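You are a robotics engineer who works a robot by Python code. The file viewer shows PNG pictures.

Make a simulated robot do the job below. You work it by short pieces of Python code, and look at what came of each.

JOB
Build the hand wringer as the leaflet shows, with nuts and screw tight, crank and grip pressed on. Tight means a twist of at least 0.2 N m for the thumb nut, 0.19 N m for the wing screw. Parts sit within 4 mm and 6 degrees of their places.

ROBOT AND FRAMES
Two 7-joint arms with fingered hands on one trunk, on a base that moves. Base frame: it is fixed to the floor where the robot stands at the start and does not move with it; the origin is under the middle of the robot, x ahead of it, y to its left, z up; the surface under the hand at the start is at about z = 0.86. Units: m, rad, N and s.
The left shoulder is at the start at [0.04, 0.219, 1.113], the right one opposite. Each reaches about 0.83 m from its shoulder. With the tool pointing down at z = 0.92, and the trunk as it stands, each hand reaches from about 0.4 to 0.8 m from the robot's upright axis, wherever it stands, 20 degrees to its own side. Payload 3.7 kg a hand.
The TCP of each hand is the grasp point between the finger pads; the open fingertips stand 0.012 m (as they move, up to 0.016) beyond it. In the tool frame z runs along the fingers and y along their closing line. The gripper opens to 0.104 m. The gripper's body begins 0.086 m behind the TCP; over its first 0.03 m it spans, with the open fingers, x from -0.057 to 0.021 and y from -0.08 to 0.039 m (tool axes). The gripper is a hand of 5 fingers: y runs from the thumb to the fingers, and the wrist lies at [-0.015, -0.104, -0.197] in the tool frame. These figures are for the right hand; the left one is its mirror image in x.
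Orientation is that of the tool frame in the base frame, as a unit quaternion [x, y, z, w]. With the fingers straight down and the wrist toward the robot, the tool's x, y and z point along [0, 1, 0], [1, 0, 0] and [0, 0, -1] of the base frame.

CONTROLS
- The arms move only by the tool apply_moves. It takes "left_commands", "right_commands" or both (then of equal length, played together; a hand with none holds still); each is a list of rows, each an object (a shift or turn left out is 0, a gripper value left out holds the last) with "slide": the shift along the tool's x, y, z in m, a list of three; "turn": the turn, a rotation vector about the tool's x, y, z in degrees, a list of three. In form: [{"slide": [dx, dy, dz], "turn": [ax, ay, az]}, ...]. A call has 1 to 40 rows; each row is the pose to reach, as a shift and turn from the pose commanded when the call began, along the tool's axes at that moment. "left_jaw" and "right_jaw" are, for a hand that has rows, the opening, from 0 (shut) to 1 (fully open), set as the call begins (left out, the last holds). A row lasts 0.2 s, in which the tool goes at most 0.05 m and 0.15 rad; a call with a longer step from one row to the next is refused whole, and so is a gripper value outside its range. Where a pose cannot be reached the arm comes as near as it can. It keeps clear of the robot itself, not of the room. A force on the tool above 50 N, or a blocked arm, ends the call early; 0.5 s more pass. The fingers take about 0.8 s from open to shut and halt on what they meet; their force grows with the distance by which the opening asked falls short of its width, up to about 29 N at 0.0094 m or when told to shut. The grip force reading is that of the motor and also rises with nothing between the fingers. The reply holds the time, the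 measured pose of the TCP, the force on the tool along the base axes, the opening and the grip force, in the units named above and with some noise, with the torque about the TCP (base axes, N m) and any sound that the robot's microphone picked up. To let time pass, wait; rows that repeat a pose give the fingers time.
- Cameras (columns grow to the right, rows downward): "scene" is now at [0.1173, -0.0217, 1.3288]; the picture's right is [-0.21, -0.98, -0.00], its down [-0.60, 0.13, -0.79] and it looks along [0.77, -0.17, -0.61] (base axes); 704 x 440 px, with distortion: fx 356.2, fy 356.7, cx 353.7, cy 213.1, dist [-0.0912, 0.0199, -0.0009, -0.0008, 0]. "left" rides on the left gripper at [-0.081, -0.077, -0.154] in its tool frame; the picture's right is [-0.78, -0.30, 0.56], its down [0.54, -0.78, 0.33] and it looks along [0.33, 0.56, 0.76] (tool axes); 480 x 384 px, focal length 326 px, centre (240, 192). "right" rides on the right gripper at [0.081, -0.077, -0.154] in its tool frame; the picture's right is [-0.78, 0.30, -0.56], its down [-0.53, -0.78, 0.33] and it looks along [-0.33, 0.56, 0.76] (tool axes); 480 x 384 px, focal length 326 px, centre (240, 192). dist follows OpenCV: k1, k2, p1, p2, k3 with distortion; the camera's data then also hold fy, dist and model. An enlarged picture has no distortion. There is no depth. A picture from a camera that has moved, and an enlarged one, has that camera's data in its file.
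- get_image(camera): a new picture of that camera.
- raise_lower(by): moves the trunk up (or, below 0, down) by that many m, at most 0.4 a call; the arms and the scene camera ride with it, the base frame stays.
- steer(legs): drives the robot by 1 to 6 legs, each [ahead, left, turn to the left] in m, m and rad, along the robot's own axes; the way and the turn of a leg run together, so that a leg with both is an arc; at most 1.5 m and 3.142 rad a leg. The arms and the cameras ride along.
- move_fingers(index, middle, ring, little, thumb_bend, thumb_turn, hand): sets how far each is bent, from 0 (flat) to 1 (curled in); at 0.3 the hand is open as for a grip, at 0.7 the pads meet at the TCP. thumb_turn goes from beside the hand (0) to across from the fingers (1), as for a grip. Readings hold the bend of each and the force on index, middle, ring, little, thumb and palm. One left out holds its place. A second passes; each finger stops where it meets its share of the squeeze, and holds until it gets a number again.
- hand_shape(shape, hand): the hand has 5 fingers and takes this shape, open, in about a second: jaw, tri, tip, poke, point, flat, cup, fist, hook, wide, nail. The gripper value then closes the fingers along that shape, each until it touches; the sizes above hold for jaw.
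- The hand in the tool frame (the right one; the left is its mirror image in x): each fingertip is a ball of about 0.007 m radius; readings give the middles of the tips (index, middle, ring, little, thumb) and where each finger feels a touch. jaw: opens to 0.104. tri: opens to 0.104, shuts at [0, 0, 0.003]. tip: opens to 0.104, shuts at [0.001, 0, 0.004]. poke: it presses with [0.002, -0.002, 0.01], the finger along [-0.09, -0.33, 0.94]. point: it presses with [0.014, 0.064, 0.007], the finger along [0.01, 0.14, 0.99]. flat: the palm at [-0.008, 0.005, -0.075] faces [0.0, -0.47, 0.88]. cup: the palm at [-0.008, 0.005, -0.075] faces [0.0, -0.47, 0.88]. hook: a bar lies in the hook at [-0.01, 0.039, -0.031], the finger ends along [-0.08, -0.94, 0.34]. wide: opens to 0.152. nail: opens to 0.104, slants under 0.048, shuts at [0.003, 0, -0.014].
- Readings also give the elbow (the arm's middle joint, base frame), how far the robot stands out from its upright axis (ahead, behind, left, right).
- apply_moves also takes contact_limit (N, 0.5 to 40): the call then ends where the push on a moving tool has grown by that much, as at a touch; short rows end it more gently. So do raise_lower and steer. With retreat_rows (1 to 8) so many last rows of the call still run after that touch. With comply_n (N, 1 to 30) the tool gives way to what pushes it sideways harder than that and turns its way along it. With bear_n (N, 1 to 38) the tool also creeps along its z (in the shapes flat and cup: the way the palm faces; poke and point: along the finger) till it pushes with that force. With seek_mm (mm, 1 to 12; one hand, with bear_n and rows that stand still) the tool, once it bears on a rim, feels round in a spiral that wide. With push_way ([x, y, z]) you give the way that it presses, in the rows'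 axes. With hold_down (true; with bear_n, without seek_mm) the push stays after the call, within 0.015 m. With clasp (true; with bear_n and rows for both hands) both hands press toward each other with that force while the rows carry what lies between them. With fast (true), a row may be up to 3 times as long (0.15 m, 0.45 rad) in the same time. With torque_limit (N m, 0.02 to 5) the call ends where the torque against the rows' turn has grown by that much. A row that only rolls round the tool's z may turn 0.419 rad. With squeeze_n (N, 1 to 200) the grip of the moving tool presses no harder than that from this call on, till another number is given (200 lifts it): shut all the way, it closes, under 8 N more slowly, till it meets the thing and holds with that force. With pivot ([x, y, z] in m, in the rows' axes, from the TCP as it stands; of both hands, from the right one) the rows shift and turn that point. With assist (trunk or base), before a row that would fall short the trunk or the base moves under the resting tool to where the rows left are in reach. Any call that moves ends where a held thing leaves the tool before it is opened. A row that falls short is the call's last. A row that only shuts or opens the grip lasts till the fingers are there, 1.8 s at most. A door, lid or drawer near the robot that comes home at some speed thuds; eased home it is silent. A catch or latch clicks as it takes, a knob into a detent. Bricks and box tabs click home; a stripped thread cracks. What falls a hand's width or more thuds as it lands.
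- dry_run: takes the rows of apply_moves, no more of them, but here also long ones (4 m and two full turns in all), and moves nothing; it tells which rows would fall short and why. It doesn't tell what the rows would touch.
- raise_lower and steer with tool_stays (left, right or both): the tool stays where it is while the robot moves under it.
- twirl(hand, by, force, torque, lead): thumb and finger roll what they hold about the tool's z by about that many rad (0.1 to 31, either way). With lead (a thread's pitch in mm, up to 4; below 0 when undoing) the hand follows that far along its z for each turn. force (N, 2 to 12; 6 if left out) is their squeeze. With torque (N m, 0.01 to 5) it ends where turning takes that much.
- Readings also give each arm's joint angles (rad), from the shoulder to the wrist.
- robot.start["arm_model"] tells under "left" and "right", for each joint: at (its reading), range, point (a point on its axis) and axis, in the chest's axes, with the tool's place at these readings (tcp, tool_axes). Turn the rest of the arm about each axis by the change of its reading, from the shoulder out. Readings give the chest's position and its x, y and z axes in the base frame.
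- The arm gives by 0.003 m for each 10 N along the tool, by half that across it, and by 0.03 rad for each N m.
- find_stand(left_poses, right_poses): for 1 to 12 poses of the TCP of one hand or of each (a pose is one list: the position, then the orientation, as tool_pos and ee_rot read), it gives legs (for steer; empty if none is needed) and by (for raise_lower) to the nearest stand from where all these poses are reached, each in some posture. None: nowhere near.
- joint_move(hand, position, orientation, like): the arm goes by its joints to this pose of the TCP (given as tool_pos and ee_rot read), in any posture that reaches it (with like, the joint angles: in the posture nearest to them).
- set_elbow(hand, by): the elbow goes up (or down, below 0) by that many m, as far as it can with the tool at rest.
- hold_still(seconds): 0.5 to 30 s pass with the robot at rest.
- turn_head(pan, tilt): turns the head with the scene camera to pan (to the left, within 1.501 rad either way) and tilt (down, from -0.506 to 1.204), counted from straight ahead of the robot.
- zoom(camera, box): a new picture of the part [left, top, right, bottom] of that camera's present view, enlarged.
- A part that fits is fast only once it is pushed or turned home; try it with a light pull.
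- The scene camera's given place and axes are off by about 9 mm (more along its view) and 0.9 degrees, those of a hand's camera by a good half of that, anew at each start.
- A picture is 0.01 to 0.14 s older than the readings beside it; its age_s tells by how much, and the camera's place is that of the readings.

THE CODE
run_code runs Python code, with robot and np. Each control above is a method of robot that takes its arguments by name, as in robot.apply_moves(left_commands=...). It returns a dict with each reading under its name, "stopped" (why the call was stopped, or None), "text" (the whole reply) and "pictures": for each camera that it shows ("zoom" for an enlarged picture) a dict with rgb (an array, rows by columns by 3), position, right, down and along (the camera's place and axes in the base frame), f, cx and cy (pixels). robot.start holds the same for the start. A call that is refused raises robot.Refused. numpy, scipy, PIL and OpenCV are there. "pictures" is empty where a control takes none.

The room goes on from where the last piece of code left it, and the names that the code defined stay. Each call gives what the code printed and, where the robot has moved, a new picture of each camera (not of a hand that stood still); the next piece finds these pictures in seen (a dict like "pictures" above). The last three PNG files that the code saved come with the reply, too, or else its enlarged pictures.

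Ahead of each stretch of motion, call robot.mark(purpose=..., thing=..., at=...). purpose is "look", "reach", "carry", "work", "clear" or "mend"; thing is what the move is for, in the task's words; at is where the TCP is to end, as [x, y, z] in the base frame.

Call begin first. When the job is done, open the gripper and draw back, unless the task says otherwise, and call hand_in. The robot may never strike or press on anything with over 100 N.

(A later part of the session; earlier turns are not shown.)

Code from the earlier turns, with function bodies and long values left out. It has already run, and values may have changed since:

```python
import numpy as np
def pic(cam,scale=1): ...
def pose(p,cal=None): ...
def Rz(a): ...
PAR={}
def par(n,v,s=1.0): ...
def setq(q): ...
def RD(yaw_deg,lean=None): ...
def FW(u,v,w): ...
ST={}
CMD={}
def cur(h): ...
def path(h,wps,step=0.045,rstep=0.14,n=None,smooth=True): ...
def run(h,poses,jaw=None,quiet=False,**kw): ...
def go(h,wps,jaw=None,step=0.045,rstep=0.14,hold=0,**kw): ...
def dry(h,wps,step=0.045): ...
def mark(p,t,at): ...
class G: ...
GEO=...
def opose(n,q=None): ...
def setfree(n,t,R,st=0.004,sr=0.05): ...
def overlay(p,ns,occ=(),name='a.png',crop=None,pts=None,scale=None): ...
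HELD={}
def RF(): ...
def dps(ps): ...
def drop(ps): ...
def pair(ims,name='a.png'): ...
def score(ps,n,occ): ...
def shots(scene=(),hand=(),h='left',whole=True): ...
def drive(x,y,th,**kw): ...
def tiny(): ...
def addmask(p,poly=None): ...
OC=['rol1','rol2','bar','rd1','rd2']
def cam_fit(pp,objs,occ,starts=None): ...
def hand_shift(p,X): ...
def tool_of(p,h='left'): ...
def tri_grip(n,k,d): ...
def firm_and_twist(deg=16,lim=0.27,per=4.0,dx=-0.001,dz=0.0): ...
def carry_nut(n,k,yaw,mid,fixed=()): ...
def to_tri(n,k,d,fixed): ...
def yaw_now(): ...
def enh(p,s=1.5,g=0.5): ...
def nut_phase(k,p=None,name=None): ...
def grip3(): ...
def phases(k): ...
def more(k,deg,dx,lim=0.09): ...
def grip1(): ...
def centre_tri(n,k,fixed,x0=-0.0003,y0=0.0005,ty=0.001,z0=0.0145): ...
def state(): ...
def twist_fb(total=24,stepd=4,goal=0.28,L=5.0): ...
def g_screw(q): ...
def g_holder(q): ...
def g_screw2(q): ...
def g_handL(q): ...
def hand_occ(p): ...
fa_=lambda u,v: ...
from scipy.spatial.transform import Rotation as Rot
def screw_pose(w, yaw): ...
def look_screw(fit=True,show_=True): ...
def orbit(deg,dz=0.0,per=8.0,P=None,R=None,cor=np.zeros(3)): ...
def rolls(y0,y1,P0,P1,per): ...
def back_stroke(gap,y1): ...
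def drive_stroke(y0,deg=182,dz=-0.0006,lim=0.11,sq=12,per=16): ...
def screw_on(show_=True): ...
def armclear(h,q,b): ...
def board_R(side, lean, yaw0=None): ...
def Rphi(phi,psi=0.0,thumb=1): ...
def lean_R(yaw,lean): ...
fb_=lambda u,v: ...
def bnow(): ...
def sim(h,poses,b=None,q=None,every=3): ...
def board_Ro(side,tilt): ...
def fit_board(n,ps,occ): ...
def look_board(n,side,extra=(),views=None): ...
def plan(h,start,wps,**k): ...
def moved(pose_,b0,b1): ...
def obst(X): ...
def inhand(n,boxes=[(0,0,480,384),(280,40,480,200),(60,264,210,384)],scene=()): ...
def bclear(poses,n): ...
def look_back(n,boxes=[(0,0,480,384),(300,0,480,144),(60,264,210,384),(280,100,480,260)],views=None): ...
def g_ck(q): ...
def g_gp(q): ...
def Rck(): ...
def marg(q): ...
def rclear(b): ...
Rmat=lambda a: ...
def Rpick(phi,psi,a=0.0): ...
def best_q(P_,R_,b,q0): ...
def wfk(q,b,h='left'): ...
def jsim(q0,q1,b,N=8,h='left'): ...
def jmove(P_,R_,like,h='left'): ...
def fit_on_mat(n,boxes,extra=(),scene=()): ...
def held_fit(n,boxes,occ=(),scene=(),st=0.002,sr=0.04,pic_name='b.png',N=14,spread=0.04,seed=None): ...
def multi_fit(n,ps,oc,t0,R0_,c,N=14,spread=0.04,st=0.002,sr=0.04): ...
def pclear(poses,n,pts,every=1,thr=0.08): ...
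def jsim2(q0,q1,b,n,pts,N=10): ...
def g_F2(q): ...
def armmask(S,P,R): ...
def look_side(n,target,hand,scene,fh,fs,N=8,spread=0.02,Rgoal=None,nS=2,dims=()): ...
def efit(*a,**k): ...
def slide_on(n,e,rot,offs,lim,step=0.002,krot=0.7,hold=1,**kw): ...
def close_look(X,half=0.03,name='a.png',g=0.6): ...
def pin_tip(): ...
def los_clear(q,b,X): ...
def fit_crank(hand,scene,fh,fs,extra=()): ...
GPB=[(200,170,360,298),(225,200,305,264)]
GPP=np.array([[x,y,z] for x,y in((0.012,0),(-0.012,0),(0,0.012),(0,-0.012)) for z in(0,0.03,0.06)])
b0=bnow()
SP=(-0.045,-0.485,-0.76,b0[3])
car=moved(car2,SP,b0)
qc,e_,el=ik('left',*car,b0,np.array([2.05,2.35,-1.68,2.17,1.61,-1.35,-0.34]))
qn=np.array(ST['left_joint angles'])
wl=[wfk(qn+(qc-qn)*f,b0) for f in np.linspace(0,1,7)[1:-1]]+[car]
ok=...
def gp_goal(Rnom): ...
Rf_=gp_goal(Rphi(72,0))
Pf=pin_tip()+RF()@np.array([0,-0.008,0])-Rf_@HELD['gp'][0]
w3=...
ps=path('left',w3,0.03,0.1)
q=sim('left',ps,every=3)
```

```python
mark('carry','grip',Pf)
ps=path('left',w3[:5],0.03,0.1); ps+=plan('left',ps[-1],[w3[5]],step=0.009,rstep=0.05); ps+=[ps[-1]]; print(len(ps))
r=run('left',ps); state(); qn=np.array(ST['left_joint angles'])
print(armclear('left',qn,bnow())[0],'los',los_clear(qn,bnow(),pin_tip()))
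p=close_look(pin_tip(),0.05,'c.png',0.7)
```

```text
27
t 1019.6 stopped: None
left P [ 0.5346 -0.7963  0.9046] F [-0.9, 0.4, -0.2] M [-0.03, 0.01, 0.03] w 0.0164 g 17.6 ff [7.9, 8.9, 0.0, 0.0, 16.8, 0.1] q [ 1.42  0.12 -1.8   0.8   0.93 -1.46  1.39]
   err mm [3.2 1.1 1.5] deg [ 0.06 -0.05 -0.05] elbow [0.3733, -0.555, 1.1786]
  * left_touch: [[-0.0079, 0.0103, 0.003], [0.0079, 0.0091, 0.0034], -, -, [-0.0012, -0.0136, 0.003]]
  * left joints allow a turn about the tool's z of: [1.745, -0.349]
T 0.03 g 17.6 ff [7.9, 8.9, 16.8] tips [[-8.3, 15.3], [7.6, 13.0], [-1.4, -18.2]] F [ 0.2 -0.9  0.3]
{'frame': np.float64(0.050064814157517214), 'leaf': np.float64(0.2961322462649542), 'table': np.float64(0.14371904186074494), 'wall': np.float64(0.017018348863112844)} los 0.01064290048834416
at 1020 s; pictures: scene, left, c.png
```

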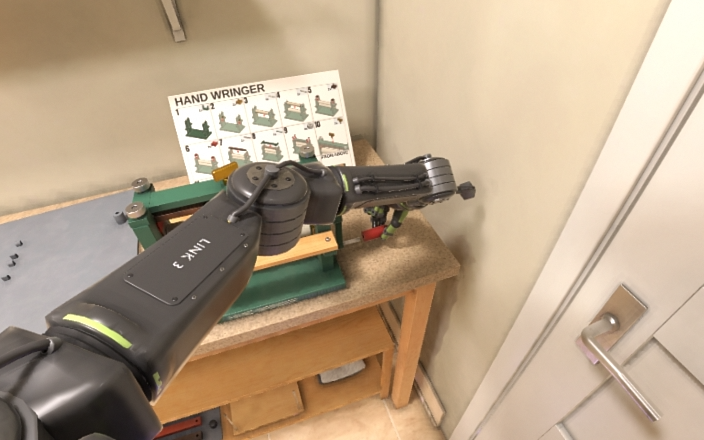

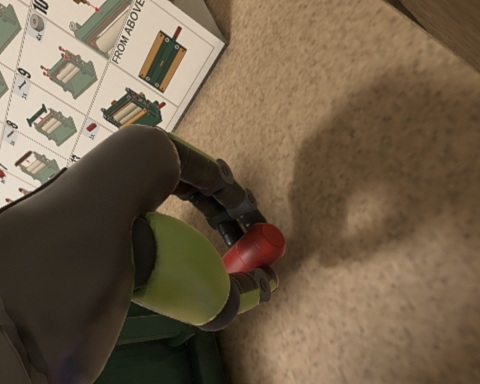

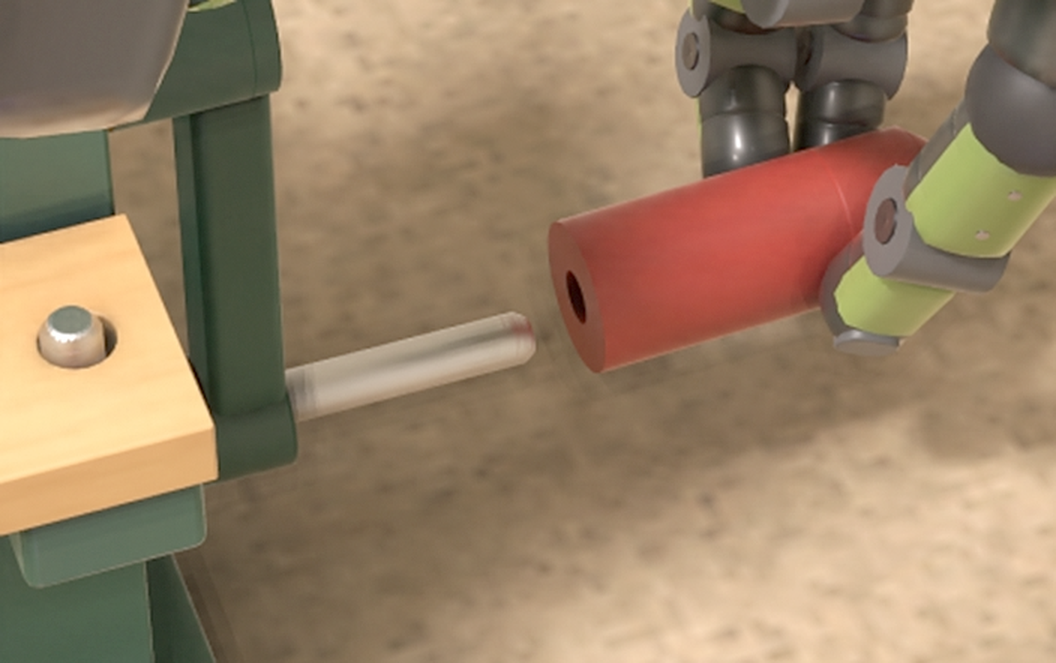

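```python
def g_gp(q):
    g=G(); g.cyl([0,0,0],[0,0,q['gc']],q['gR']); g.circle([0,0,0],[0,0,1],q['gR'],20); g.circle([0,0,q['gs']],[0,0,1],q['gR'],20); g.circle([0,0,-0.0001],[0,0,1],0.0043,12)
    g.cyl([0,0,q['gc']],[0,0,q['gh']],q['gr'],False); g.circle([0,0,q['gh']],[0,0,1],q['gr'],16); return g
GEO['gp']=g_gp
def look_grip(refit_crank=False):
    n='gp'; T=pin_tip()
    ps=shots(scene=[(T+RF()@np.array([0,-0.012,0.004]),0.04),(FW(-0.04,-0.15,0.06),0.06),(FW(-0.06,0.1,0.2),0.08)],hand=[(200,170,360,298),(225,200,305,264)]); setq(PAR)
    S=ps[:3]; Hc=ps[3:]; P,R=tool_of(Hc[0]); PP=[tool_of(pic('left')) for i in range(5)]; Pa=np.mean([x[0] for x in PP]+[P],0)
    hand_occ(Hc[0]); setfree(n,P+R@HELD[n][0],R@HELD[n][1]); occ=OC+['ck','gp','hand','bd1','beam','F']
    for p in Hc: addmask(p)
    armmask(S,P,R)
    s0=cam_fit(S,['F','bd1','F2','beam']+([] if refit_crank else ['ck']),occ); sh=hand_shift(S[0],T)-T
    if refit_crank:
        t0,R0_=opose('ck'); setfree('ck',t0,R0_,np.array([0.0002,0.001,0.0002]),np.array([0.003,0.03,0.003])); efit([(p,['ck'],occ) for p in S],['ck_d*'],rads=(0.002,0.001,0.0005),verbose=False); setfree('ck',*opose('ck')); T=pin_tip()
        print('crank rot',np.round(np.degrees(RF().T@Rot.from_matrix(opose('ck')[1]@Rck().T).as_rotvec()),2),'tip',np.round(RF().T@(T-FW(0,0,0)),4))
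    def rep(tag):
        t,Ro=opose(n); e=RF().T@(t-T); a=Ro[:,2]; d=opose('ck')[1][:,2]; rot=np.degrees(RF().T@np.cross(d,a)); print(tag,'hand %.2f scene %.2f'%(score(Hc,n,['hand']),score(S[:1],n,['ck'])),'mouth uvw mm',np.round(e*1000,1),'tilt uvw',np.round(rot,2)); return e,rot
    # move the hand camera by the mean reading
    key=Hc[0]['key']; o,Rc=pose(Hc[0]); d=Rc.T@(Pa-P)
    for i in range(3): par('dp_%s_%d'%(key,i),float(d[i]),0.0009)
    for i in range(3,6): par('dp_%s_%d'%(key,i),0.,0.002)
    setq(PAR); Pv=hand_shift(Hc[0],P); setfree('hand',Pv,R); setfree(n,Pv+R@HELD[n][0],R@HELD[n][1],0.002,0.04); rep('as held  ')
    efit([(p,[n],['hand']) for p in Hc],[n+'_d*'],rads=(0.001,0.0005),verbose=False); rep('hand only')
    efit([(p,[n],['hand']) for p in Hc]+[(S[0],[n],['ck'])],[n+'_d*']+dps(Hc),rads=(0.003,0.002,0.001,0.0005),verbose=False); e,rot=rep('joint    ')
    Pv=hand_shift(Hc[0],P); t,Ro=opose(n); setfree(n,t,Ro); HELD[n]=(R.T@(t-Pv),R.T@Ro)
    print('scene cam %.2f shift'%s0,np.round(RF().T@sh*1000,1),'reading-cmd',np.round(RF().T@(Pa-CMD['left'][0])*1000,1),'fit-cmd',np.round(RF().T@(Pv-CMD['left'][0])*1000,1),'tips on part',np.round((np.array(ST['left_fingertips'])[[0,1,4]]-HELD[n][0])@HELD[n][1]*1000,1).tolist())
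    for p in ps: p.pop('mask',None)
    overlay(S[0],['F','bd1','ck','gp'],['hand'],name='a.png',scale=1.5); pair([overlay(p,[n],['hand'],name=None,scale=1.0) for p in Hc],'b.png'); drop(ps); return e,rot
e,rot=look_grip()
```

```text
as held   hand 0.25 scene 0.11 mouth uvw mm [ 3.5 -7.1  3.7] tilt uvw [ 0.07 -0.   -0.05]
hand only hand 0.75 scene 0.14 mouth uvw mm [ 3.  -7.4  3.8] tilt uvw [0.34 0.   0.31]
joint     hand 0.76 scene 0.45 mouth uvw mm [ 2.4 -8.2  3.8] tilt uvw [0.18 0.   0.57]
scene cam 0.83 shift [ 0.9  0.1 -0. ] reading-cmd [3.4 0.9 3.7] fit-cmd [3.3 0.4 3.5] tips on part [[16.0, 4.9, 51.3], [12.6, 8.9, 36.2], [-16.0, -4.4, 43.7]]
at 1020 s; pictures: a.png, b.png
```

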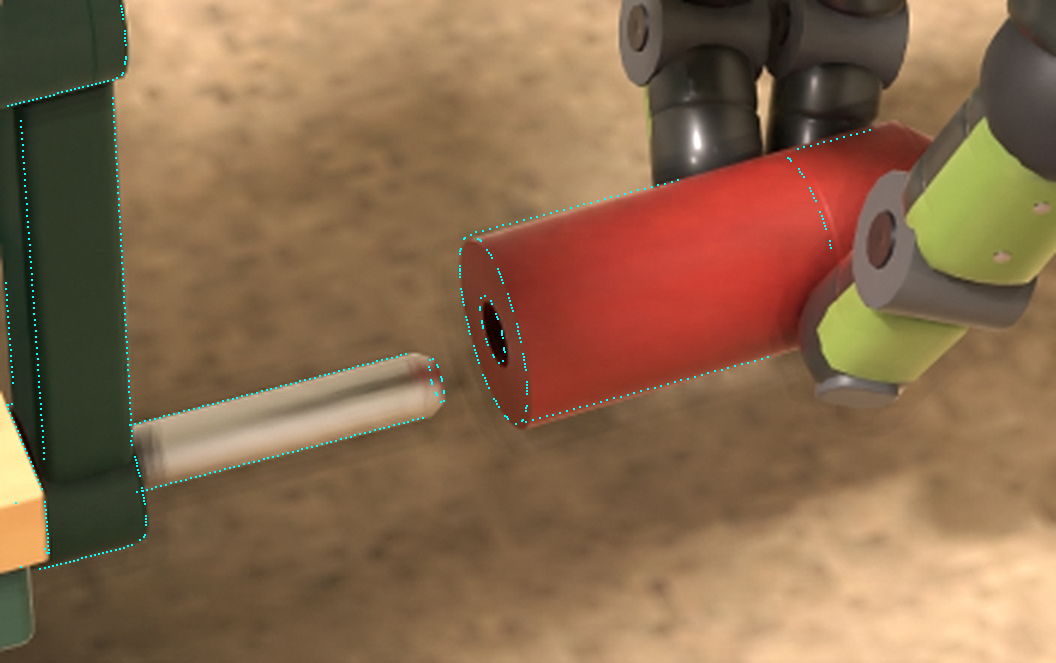

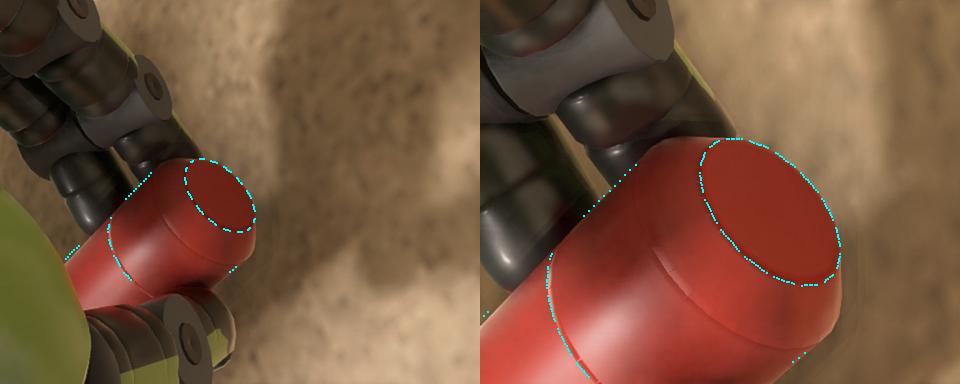

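```python
mark('carry','grip',CMD['left'][0]+RF()@np.array([-0.0024,0.005,-0.0035]))
r=slide_on('gp',np.array([0.0024,-0.0082,0.0035]),rot,[-0.003],3,step=0.003,krot=0.5); state()
e,rot=look_grip()
```

```text
t 1020.6 stopped: None
left P [ 0.5312 -0.7918  0.903 ] F [-0.5, 0.0, -0.6] M [-0.01, 0.0, -0.01] w 0.0164 g 18.0 ff [7.8, 9.4, 0.1, 0.0, 17.0, 0.2] q [ 1.41  0.14 -1.8   0.84  0.93 -1.48  1.41]
   err mm [2.  0.2 3.3] deg [ 0.16 -0.06  0.24] elbow [0.3733, -0.5522, 1.1797]
  * left_touch: [[-0.0079, 0.0099, 0.0038], [0.0085, 0.0088, 0.0038], -, -, [0.0007, -0.0129, 0.0035]]
  * left joints allow a turn about the tool's z of: [1.745, -0.349]
T -0.01 g 18.0 ff [7.8, 9.4, 17.0] tips [[-7.7, 14.3], [7.6, 13.0], [-0.4, -18.5]] F [-0.2 -0.5  0.6]
as held   hand 0.36 scene 0.09 mouth uvw mm [-2.2 -2.9  1.2] tilt uvw [0.18 0.   0.57]
hand only hand 0.75 scene 0.13 mouth uvw mm [-1.6 -2.3  1.2] tilt uvw [ 0.37  0.   -0.06]
joint     hand 0.76 scene 0.50 mouth uvw mm [-1.7 -3.3  1.9] tilt uvw [-0.05  0.    0.02]
scene cam 0.82 shift [ 0.9  0.1 -0.1] reading-cmd [1.3 0.5 4.4] fit-cmd [ 1.6 -0.   4.8] tips on part [[15.7, 3.5, 50.3], [12.8, 8.7, 36.1], [-16.2, -4.3, 43.1]]
at 1021 s; pictures: scene, left, a.png, b.png
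```

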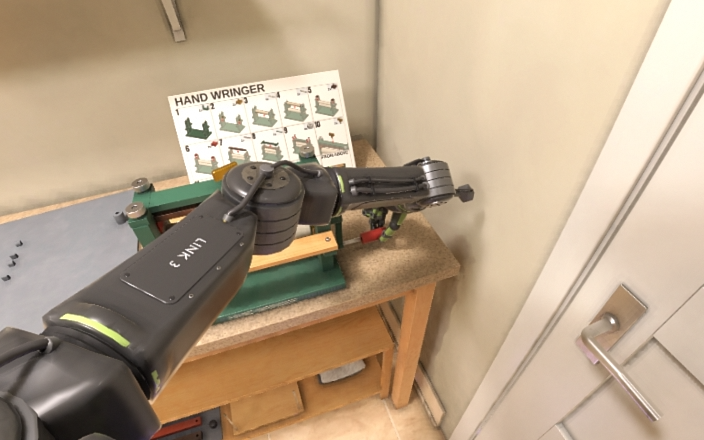

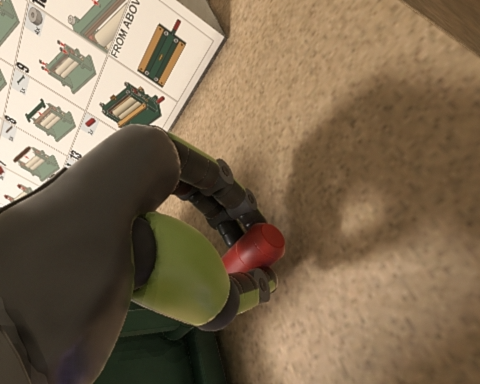

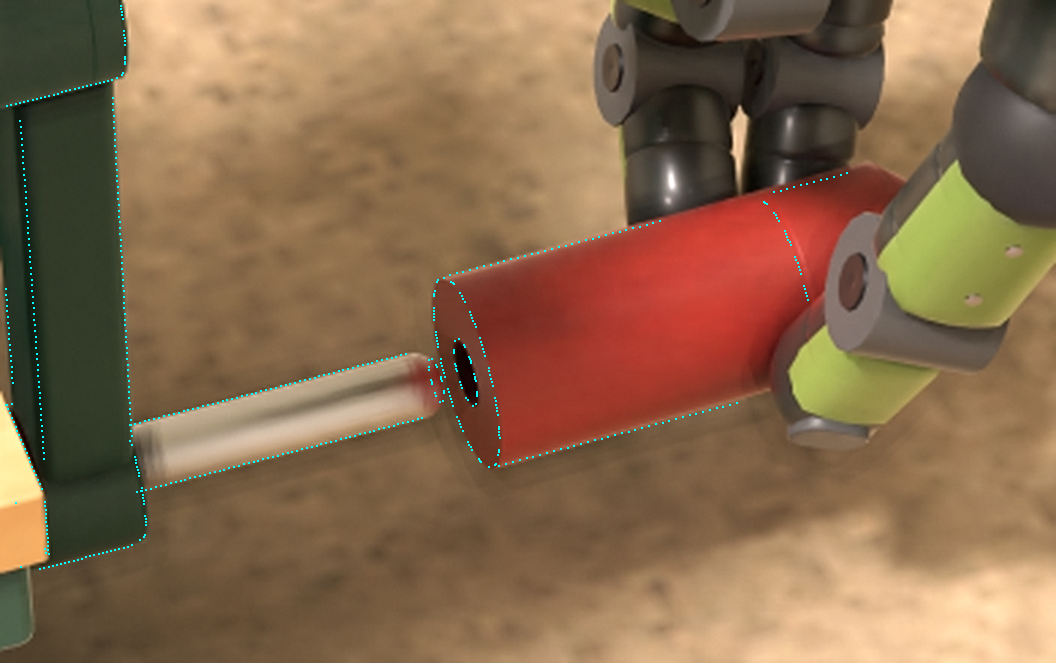

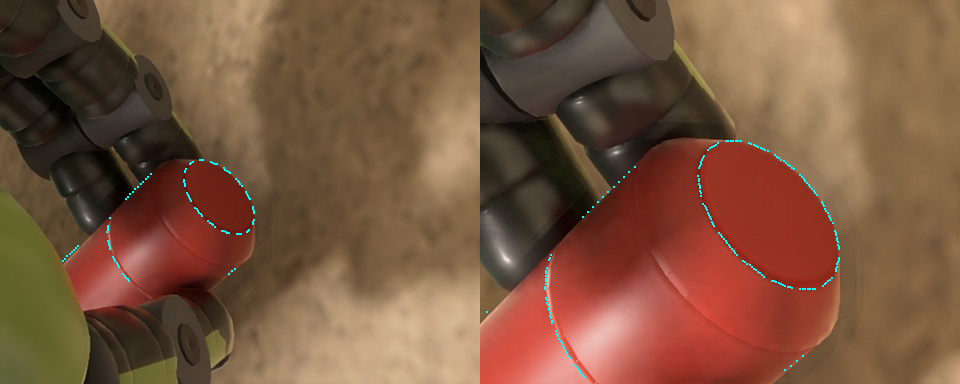

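```python
mark('work','grip',CMD['left'][0]+RF()@np.array([0,0.043,0])); P0,_=cur('left')
r=slide_on('gp',np.array([-0.0012,-0.0033,0.0013]),np.zeros(3),[-0.0015,0.012],3.5,step=0.002); state()
print('moved',np.round(RF().T@(cur('left')[0]-P0)*1000,1))
e,rot=look_grip(True); p=close_look(pin_tip(),0.018,'c.png',0.7)
```

```text
t 1023.0 stopped: None
left P [ 0.5339 -0.7782  0.9002] F [0.0, 0.3, -0.8] M [0.02, -0.04, -0.04] w 0.0164 g 17.8 ff [7.8, 9.4, 0.1, 0.0, 17.2, 0.0] q [ 1.42  0.21 -1.8   0.94  0.92 -1.49  1.45]
   err mm [ 2.4 -1.4  1.8] deg [ 0.16 -0.06  0.24] elbow [0.3862, -0.5357, 1.1801]
  * left_touch: [[-0.008, 0.0099, 0.0027], [0.0078, 0.0094, 0.0044], -, -, [-0.0004, -0.0133, 0.0032]]
  * left joints allow a turn about the tool's z of: [1.745, -0.524]
T -0.04 g 17.8 ff [7.8, 9.4, 17.2] tips [[-7.7, 14.3], [7.6, 13.0], [-0.4, -18.5]] F [ 0.  -0.   0.9]
moved [ 1.7 13.8 -2.8]
crank rot [-0.13 -1.06  0.02] tip [ 0.0006 -0.2248  0.0337]
as held   hand 0.68 scene 0.04 mouth uvw mm [-1.6 12.6 -1. ] tilt uvw [-0.05  0.    0.02]
hand only hand 0.73 scene 0.04 mouth uvw mm [-1.1 13.  -0.8] tilt uvw [ 0.88  0.   -0.13]
joint     hand 0.72 scene 0.31 mouth uvw mm [-0.6 11.9  0.5] tilt uvw [0.97 0.   0.04]
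scene cam 0.78 shift [0.9 0.1 0.1] reading-cmd [0.7 0.5 3.2] fit-cmd [ 1.6 -0.4  4.1] tips on part [[15.6, 3.7, 50.6], [12.7, 8.7, 36.3], [-16.3, -4.2, 43.2]]
at 1023 s; pictures: scene, left, a.png, b.png, c.png
```

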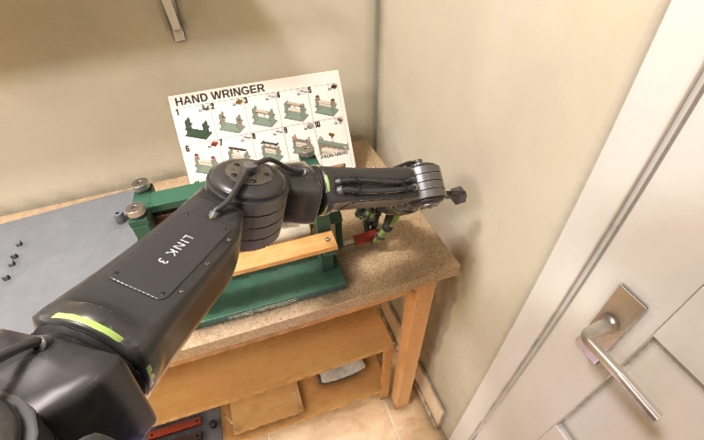

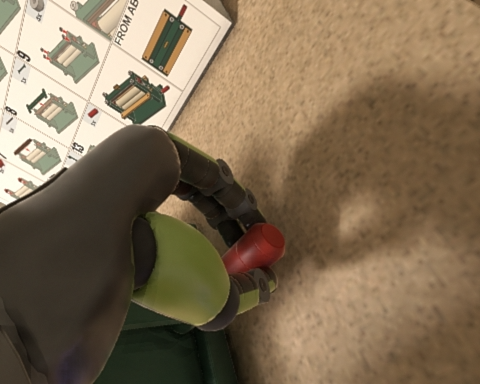

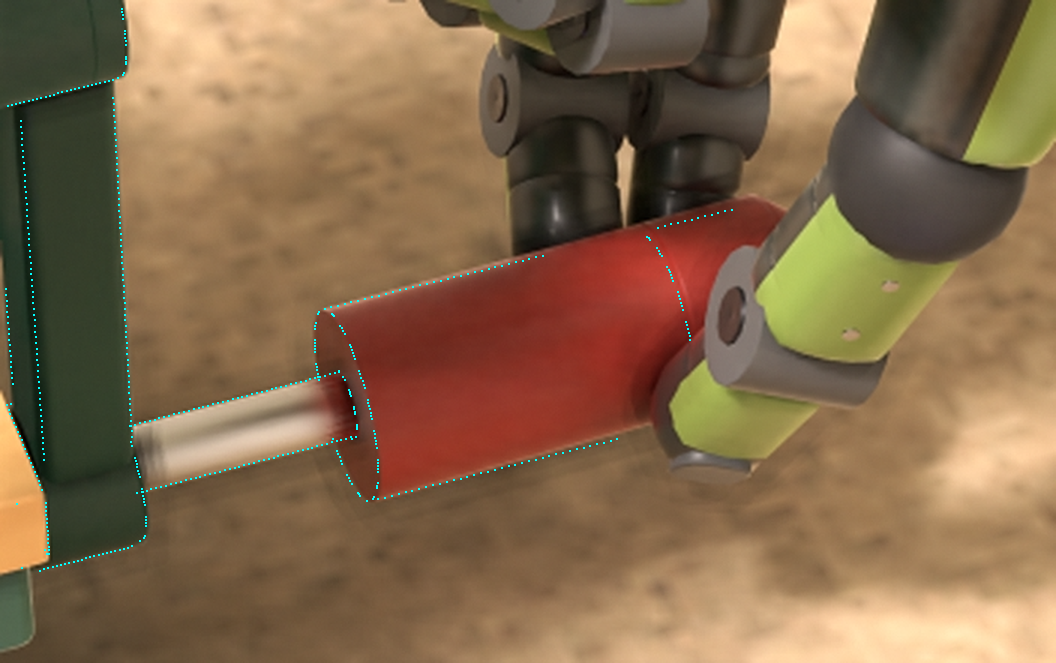

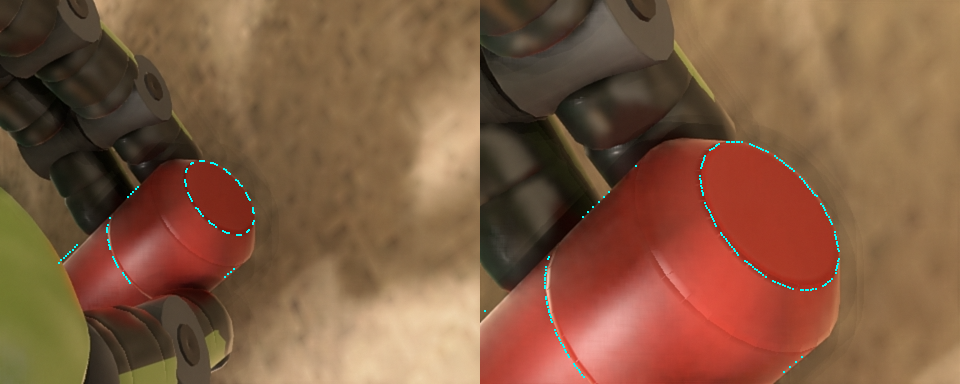

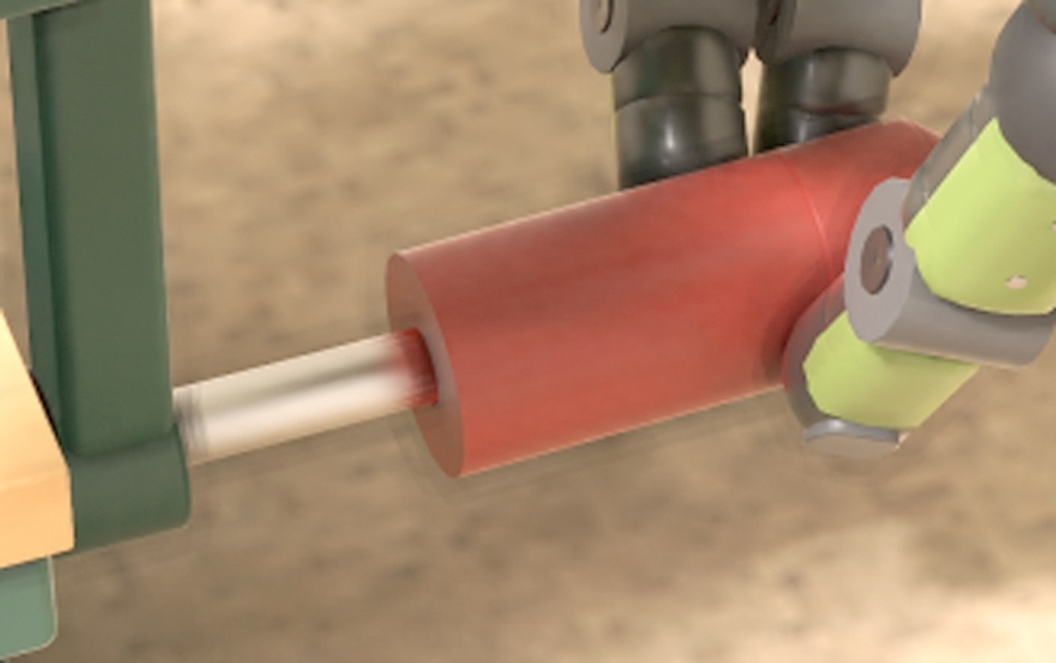

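```python
P,R=CMD['left']; P0,_=cur('left'); d=RF()@np.array([0,1.,0])
r=run('left',[(P+d*s,R) for s in list(np.arange(0.004,0.0241,0.004))+list(np.arange(0.026,0.0401,0.002))],contact_limit=13,squeeze_n=21); state()
print('moved',np.round(RF().T@(cur('left')[0]-P0)*1000,1))
p=close_look(pin_tip()+d*0.015+[0,0,0.015],0.055,'c.png',0.7)
```

```text
t 1026.6 stopped: stopped in row 14 (left hand): the force on the tool changed by as much as was asked; the commanded pose now lies on the row's line, as far along as the tool got
left P [ 0.5351 -0.7452  0.902 ] F [0.6, -2.9, 0.0] M [0.03, 0.0, 0.0] w 0.0153 g 20.8 ff [8.0, 12.9, 0.0, 0.1, 19.4, 0.0] q [ 1.43  0.34 -1.82  1.14  0.9  -1.51  1.51]
   err mm [ 0.6 -8.2  3.6] deg [-0.32  0.06 -0.41] elbow [0.4103, -0.5033, 1.1889]
  * left_touch: [[-0.0076, 0.0109, 0.0042], [0.0077, 0.0093, 0.0036], -, -, [-0.0022, -0.0133, 0.0024]]
  * left joints allow a turn about the tool's z of: [1.92, -0.698]
  * heard: snap
  * stopped in row 14 (left hand): the force on the tool changed by as much as was asked; the commanded pose now lies on the row's line, as far along as the tool got
T 0.00 g 20.8 ff [8.0, 12.9, 19.4] tips [[-8.2, 14.3], [7.6, 13.0], [-1.3, -17.2]] F [-2.7  0.9 -0.9]
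moved [-1.3 33.   1.8]
at 1027 s; pictures: scene, left, c.png
```

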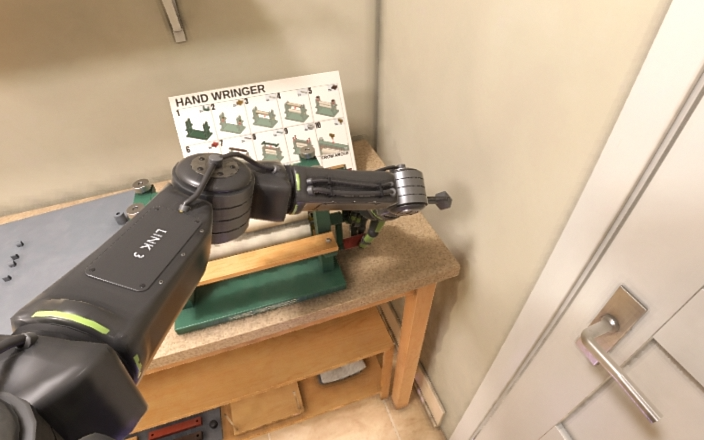

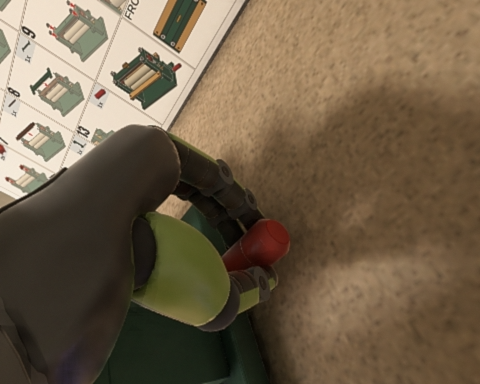

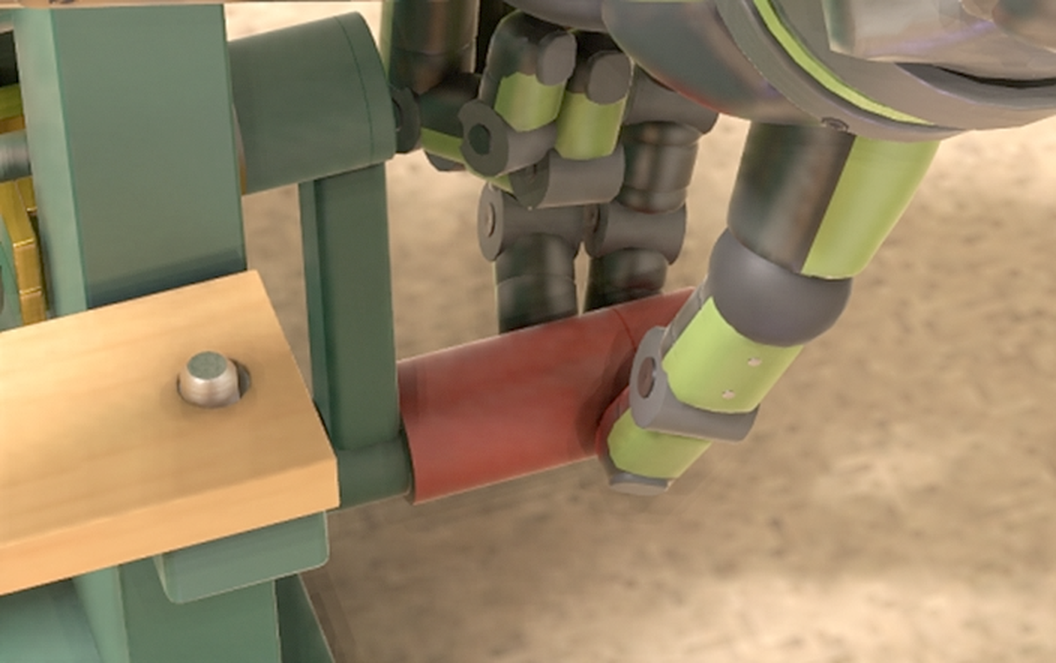

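```python
P,R=CMD['left']; P0,_=cur('left'); mark('work','grip',P-d*0.006)
r=run('left',[(P-d*s,R) for s in np.arange(0.0015,0.0091,0.0015)],contact_limit=9); state()
print('moved',np.round(RF().T@(cur('left')[0]-P0)*1000,1))
p=close_look(pin_tip()+d*0.015+[0,0,0.015],0.055,'c.png',0.7)
```

```text
t 1028.2 stopped: None
left P [ 0.5338 -0.7527  0.903 ] F [-0.1, 3.6, -4.7] M [0.06, -0.01, 0.03] w 0.0153 g 20.7 ff [7.6, 11.6, 0.1, 0.0, 19.7, 0.1] q [ 1.43  0.3  -1.81  1.1   0.9  -1.51  1.5 ]
   err mm [-0.6  1.5  1. ] deg [0.23 0.03 0.26] elbow [0.4046, -0.5104, 1.1859]
  * left_touch: [[-0.0078, 0.0101, 0.0031], [0.0076, 0.0086, 0.0031], -, -, [0.001, -0.0127, 0.0016]]
  * left joints allow a turn about the tool's z of: [1.92, -0.698]
  * heard: pop
T 0.03 g 20.7 ff [7.6, 11.6, 19.7] tips [[-8.0, 14.1], [7.6, 13.0], [1.7, -18.1]] F [ 2.  -0.5  5.6]
moved [-0.7 -7.6  1. ]
at 1028 s; pictures: scene, left, c.png
```

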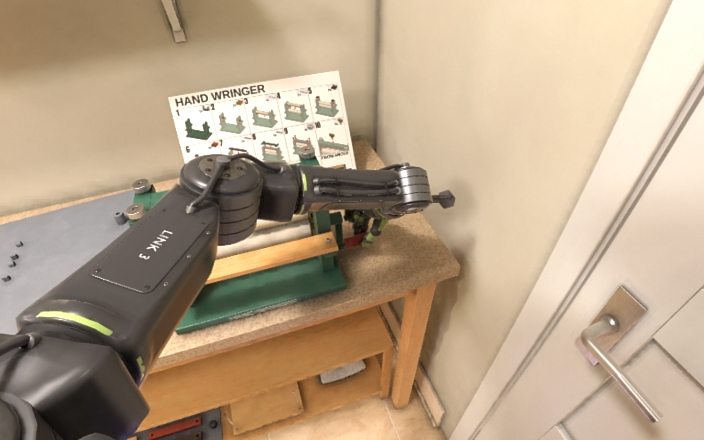

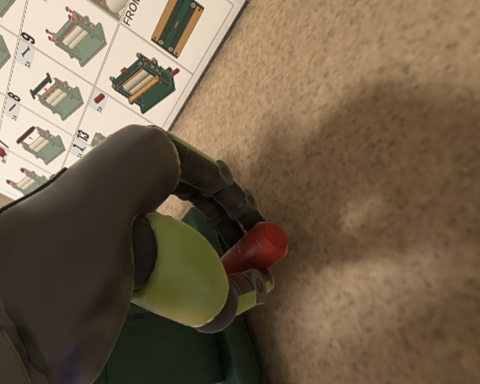

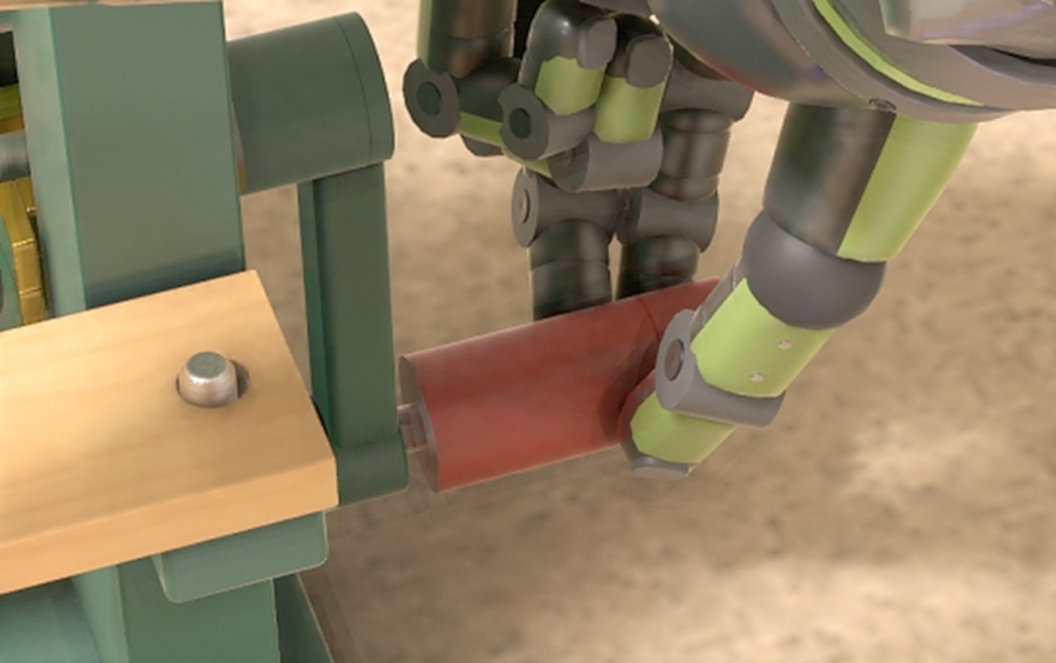

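```python
P,R=CMD['left']; P0,_=cur('left'); dz=np.array([0,0,-0.0018]); mark('mend','grip',P-d*0.025)
r=run('left',[(P-d*0.002+dz*0.6,R)]+[(P-d*s+dz,R) for s in np.arange(0.005,0.0251,0.004)]+[(P-d*0.025+dz,R)]*2,contact_limit=9); state()
print('moved',np.round(RF().T@(cur('left')[0]-P0)*1000,1))
e,rot=look_grip(True)
```

```text
t 1030.2 stopped: None
left P [ 0.5318 -0.7788  0.9027] F [0.0, 0.7, 0.0] M [0.09, 0.0, -0.03] w 0.0158 g 21.1 ff [8.6, 11.9, 0.0, 0.0, 20.2, 0.0] q [ 1.41  0.21 -1.79  0.95  0.91 -1.48  1.45]
   err mm [-0.8  0.3  2.5] deg [0.08 0.08 0.01] elbow [0.3882, -0.5314, 1.1812]
  * left_mean force: [0.31, 0.17, 0.38]
  * left_touch: [[-0.0077, 0.0097, 0.0028], [0.0077, 0.0092, 0.0024], -, -, [0.0007, -0.0129, 0.0022]]
  * right_mean force: [0.05, 0.01, -0.26]
  * left joints allow a turn about the tool's z of: [1.745, -0.524]
T -0.03 g 21.1 ff [8.6, 11.9, 20.2] tips [[-8.0, 14.1], [7.6, 13.0], [1.1, -17.4]] F [ 0.7 -0.1  0.2]
moved [ -0.1 -26.2  -0.3]
crank rot [-0.14 -0.87  0.01] tip [ 0.0003 -0.2249  0.0337]
as held   hand 0.01 scene 0.26 mouth uvw mm [-0.6 11.3  0.7] tilt uvw [ 0.57 -0.   -0.57]
hand only hand 0.14 scene 0.29 mouth uvw mm [-1.3 12.3  1.1] tilt uvw [-0.08 -0.   -1.13]
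joint     hand 0.35 scene 0.32 mouth uvw mm [-3.2 10.7  2.8] tilt uvw [-1.98 -0.   -1.63]
scene cam 0.77 shift [0.8 0.  0.1] reading-cmd [-0.4  1.1  2.8] fit-cmd [-0.1  0.3  2.3] tips on part [[20.6, 0.5, 50.5], [17.5, 5.9, 36.1], [-10.7, -5.5, 42.5]]
at 1030 s; pictures: scene, left, a.png, b.png
```

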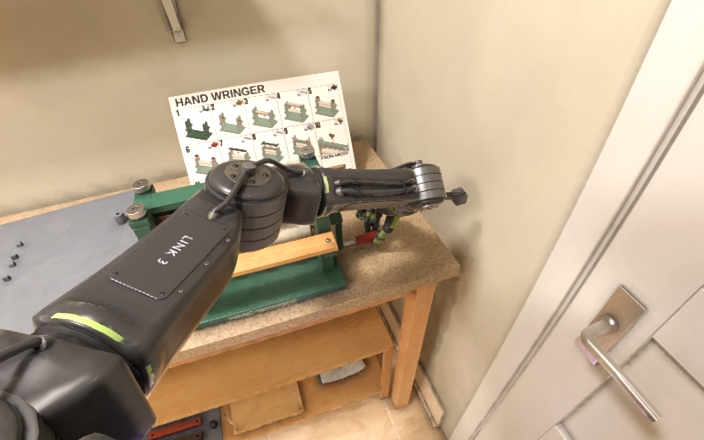

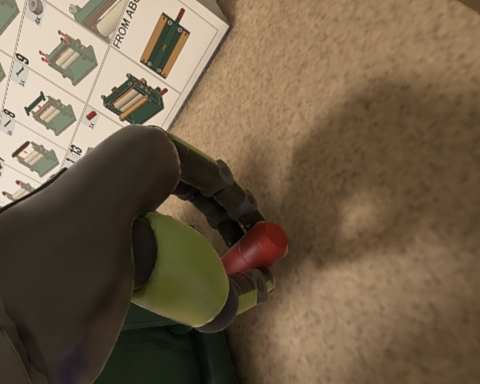

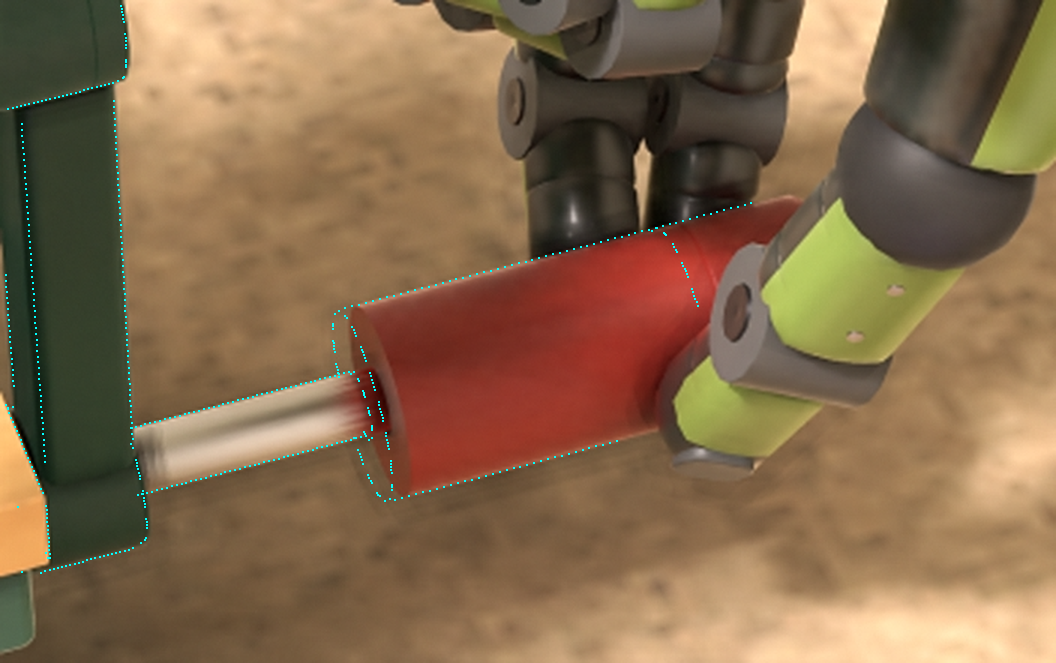

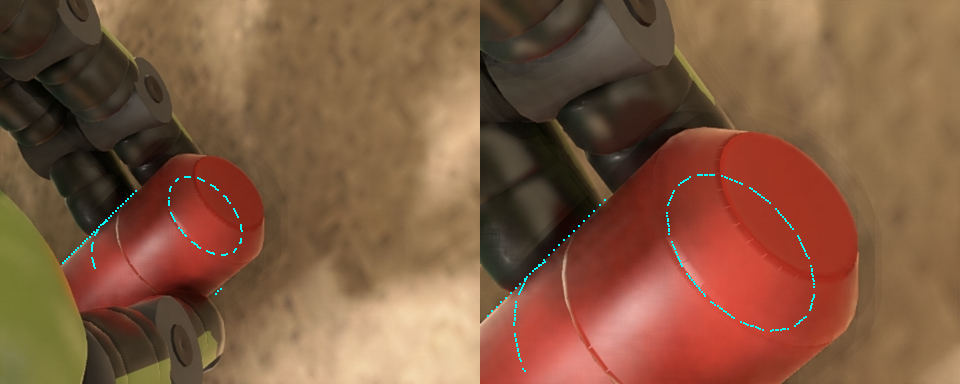

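```python
P,R=CMD['left']; P0,_=cur('left'); mark('work','grip',P+d*0.034)
r=run('left',[(P+d*s,R) for s in np.arange(0.004,0.0301,0.0043)],contact_limit=5); state()
P,R=CMD['left']; pw=R.T@d
r=run('left',[(P,R)]*8,bear_n=15,push_way=[float(x) for x in pw]); state()
print('moved',np.round(RF().T@(cur('left')[0]-P0)*1000,1))
p=close_look(pin_tip()+d*0.015+[0,0,0.015],0.055,'c.png',0.7)
```

```text
t 1031.8 stopped: stopped in row 5 (left hand): the force on the tool changed by as much as was asked; the commanded pose now lies on the row's line, as far along as the tool got
left P [ 0.5319 -0.7663  0.9035] F [0.6, -1.4, -0.7] M [0.01, 0.02, -0.01] w 0.0166 g 20.5 ff [8.6, 11.8, 0.0, 0.0, 20.3, 0.0] q [ 1.42  0.26 -1.79  1.03  0.89 -1.5   1.47]
   err mm [ -2.9 -16.9   3.3] deg [0. 0. 0.] elbow [0.3944, -0.5206, 1.1853]
  * left_touch: [[-0.0095, 0.0104, 0.0035], [0.0078, 0.0083, 0.0038], -, -, [-0.0008, -0.0132, 0.0015]]
  * left joints allow a turn about the tool's z of: [1.92, -0.524]
  * stopped in row 5 (left hand): the force on the tool changed by as much as was asked; the commanded pose now lies on the row's line, as far along as the tool got
T -0.01 g 20.5 ff [8.6, 11.8, 20.3] tips [[-9.5, 14.3], [7.6, 13.0], [-1.4, -17.8]] F [-1.5  0.7  0.3]
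t 1033.7 stopped: None
left P [ 0.5338 -0.7524  0.9035] F [-0.9, -4.9, -3.9] M [0.02, -0.02, -0.01] w 0.0162 g 20.3 ff [8.2, 11.1, 0.0, 0.0, 19.2, 0.1] q [ 1.42  0.32 -1.79  1.12  0.88 -1.52  1.5 ]
   err mm [ 1.9 13.9  0. ] deg [-0.01  0.01 -0.08] elbow [0.4087, -0.5043, 1.1879]
  * left_mean force: [0.6, -6.6, -2.19]
  * left_touch: [[-0.0089, 0.01, 0.0031], [0.0079, 0.0087, 0.0029], -, -, [-0.0024, -0.0132, 0.002]]
  * right_mean force: [-0.19, 0.04, 0.07]
  * left joints allow a turn about the tool's z of: [1.92, -0.698]
T -0.01 g 20.3 ff [8.2, 11.1, 19.2] tips [[-8.9, 14.9], [7.6, 13.0], [-1.6, -17.3]] F [-5.9 -0.4  2.2]
moved [ 0.  26.5  0.8]
at 1034 s; pictures: scene, left, c.png
```

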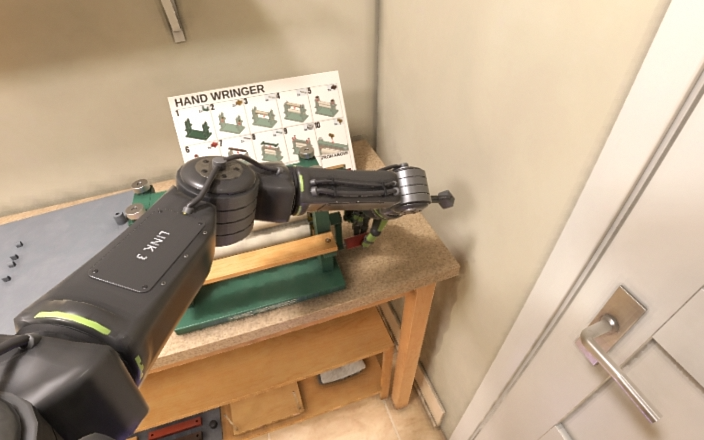

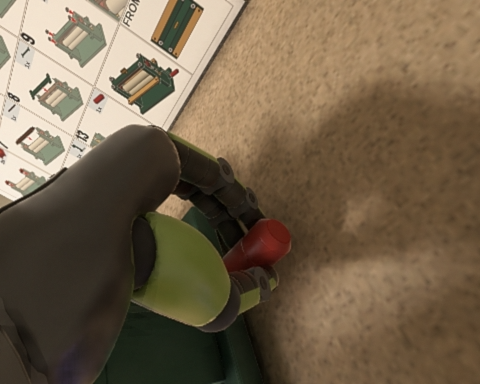

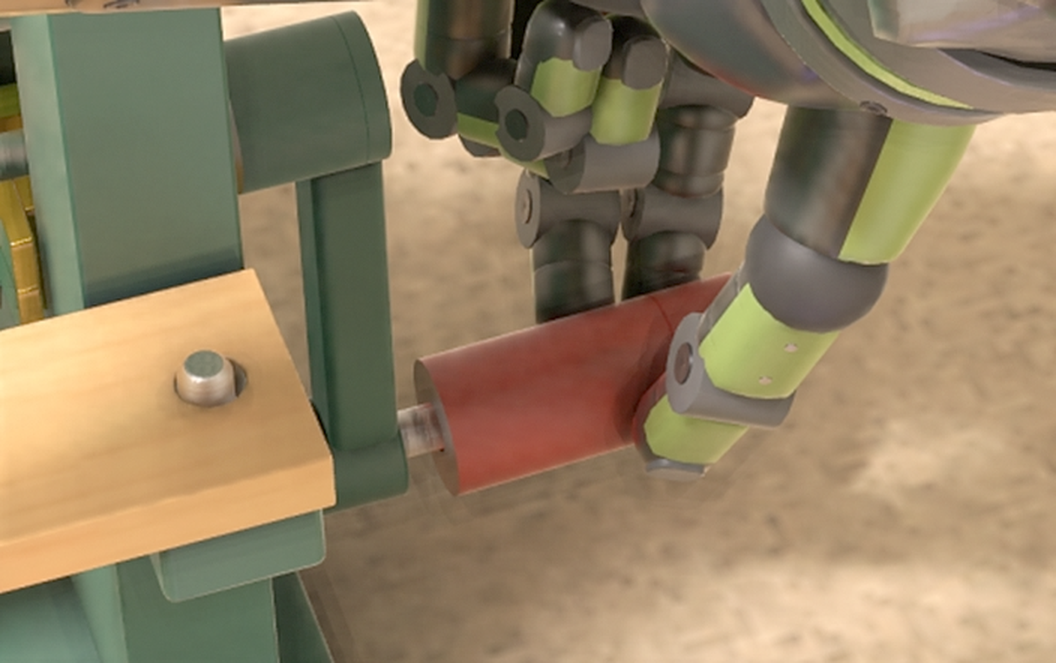

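```python
P,R=CMD['left']; P0,_=cur('left'); dz=np.array([0,0,-0.0022])
r=run('left',[(P+dz,R)]+[(P+dz+d*s,R) for s in np.arange(0.002,0.0181,0.002)],contact_limit=10); state()
print('moved',np.round(RF().T@(cur('left')[0]-P0)*1000,1))
p=close_look(pin_tip()+d*0.015+[0,0,0.015],0.055,'c.png',0.7)
```

```text
t 1035.9 stopped: stopped in row 9 (left hand): the force on the tool changed by as much as was asked; the commanded pose now lies on the row's line, as far along as the tool got
left P [ 0.5322 -0.7445  0.9016] F [0.6, -5.5, -0.7] M [0.0, 0.01, -0.01] w 0.0168 g 21.0 ff [8.2, 12.3, 0.0, 0.0, 19.7, 0.1] q [ 1.42  0.35 -1.79  1.17  0.87 -1.52  1.51]
   err mm [ -2.9 -10.1   0.3] deg [-0.39  0.13 -0.15] elbow [0.4094, -0.495, 1.1861]
  * left_touch: [[-0.0095, 0.0098, 0.0026], [0.0087, 0.0086, 0.0037], -, -, [-0.0014, -0.013, 0.0029]]
  * left joints allow a turn about the tool's z of: [1.92, -0.698]
  * heard: snap
  * stopped in row 9 (left hand): the force on the tool changed by as much as was asked; the commanded pose now lies on the row's line, as far along as the tool got
T -0.01 g 21.0 ff [8.2, 12.3, 19.7] tips [[-8.7, 15.2], [7.6, 13.0], [-1.6, -17.3]] F [-5.4  1.2 -0.9]
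moved [-2.2  7.8 -1.9]
at 1036 s; pictures: scene, left, c.png
```

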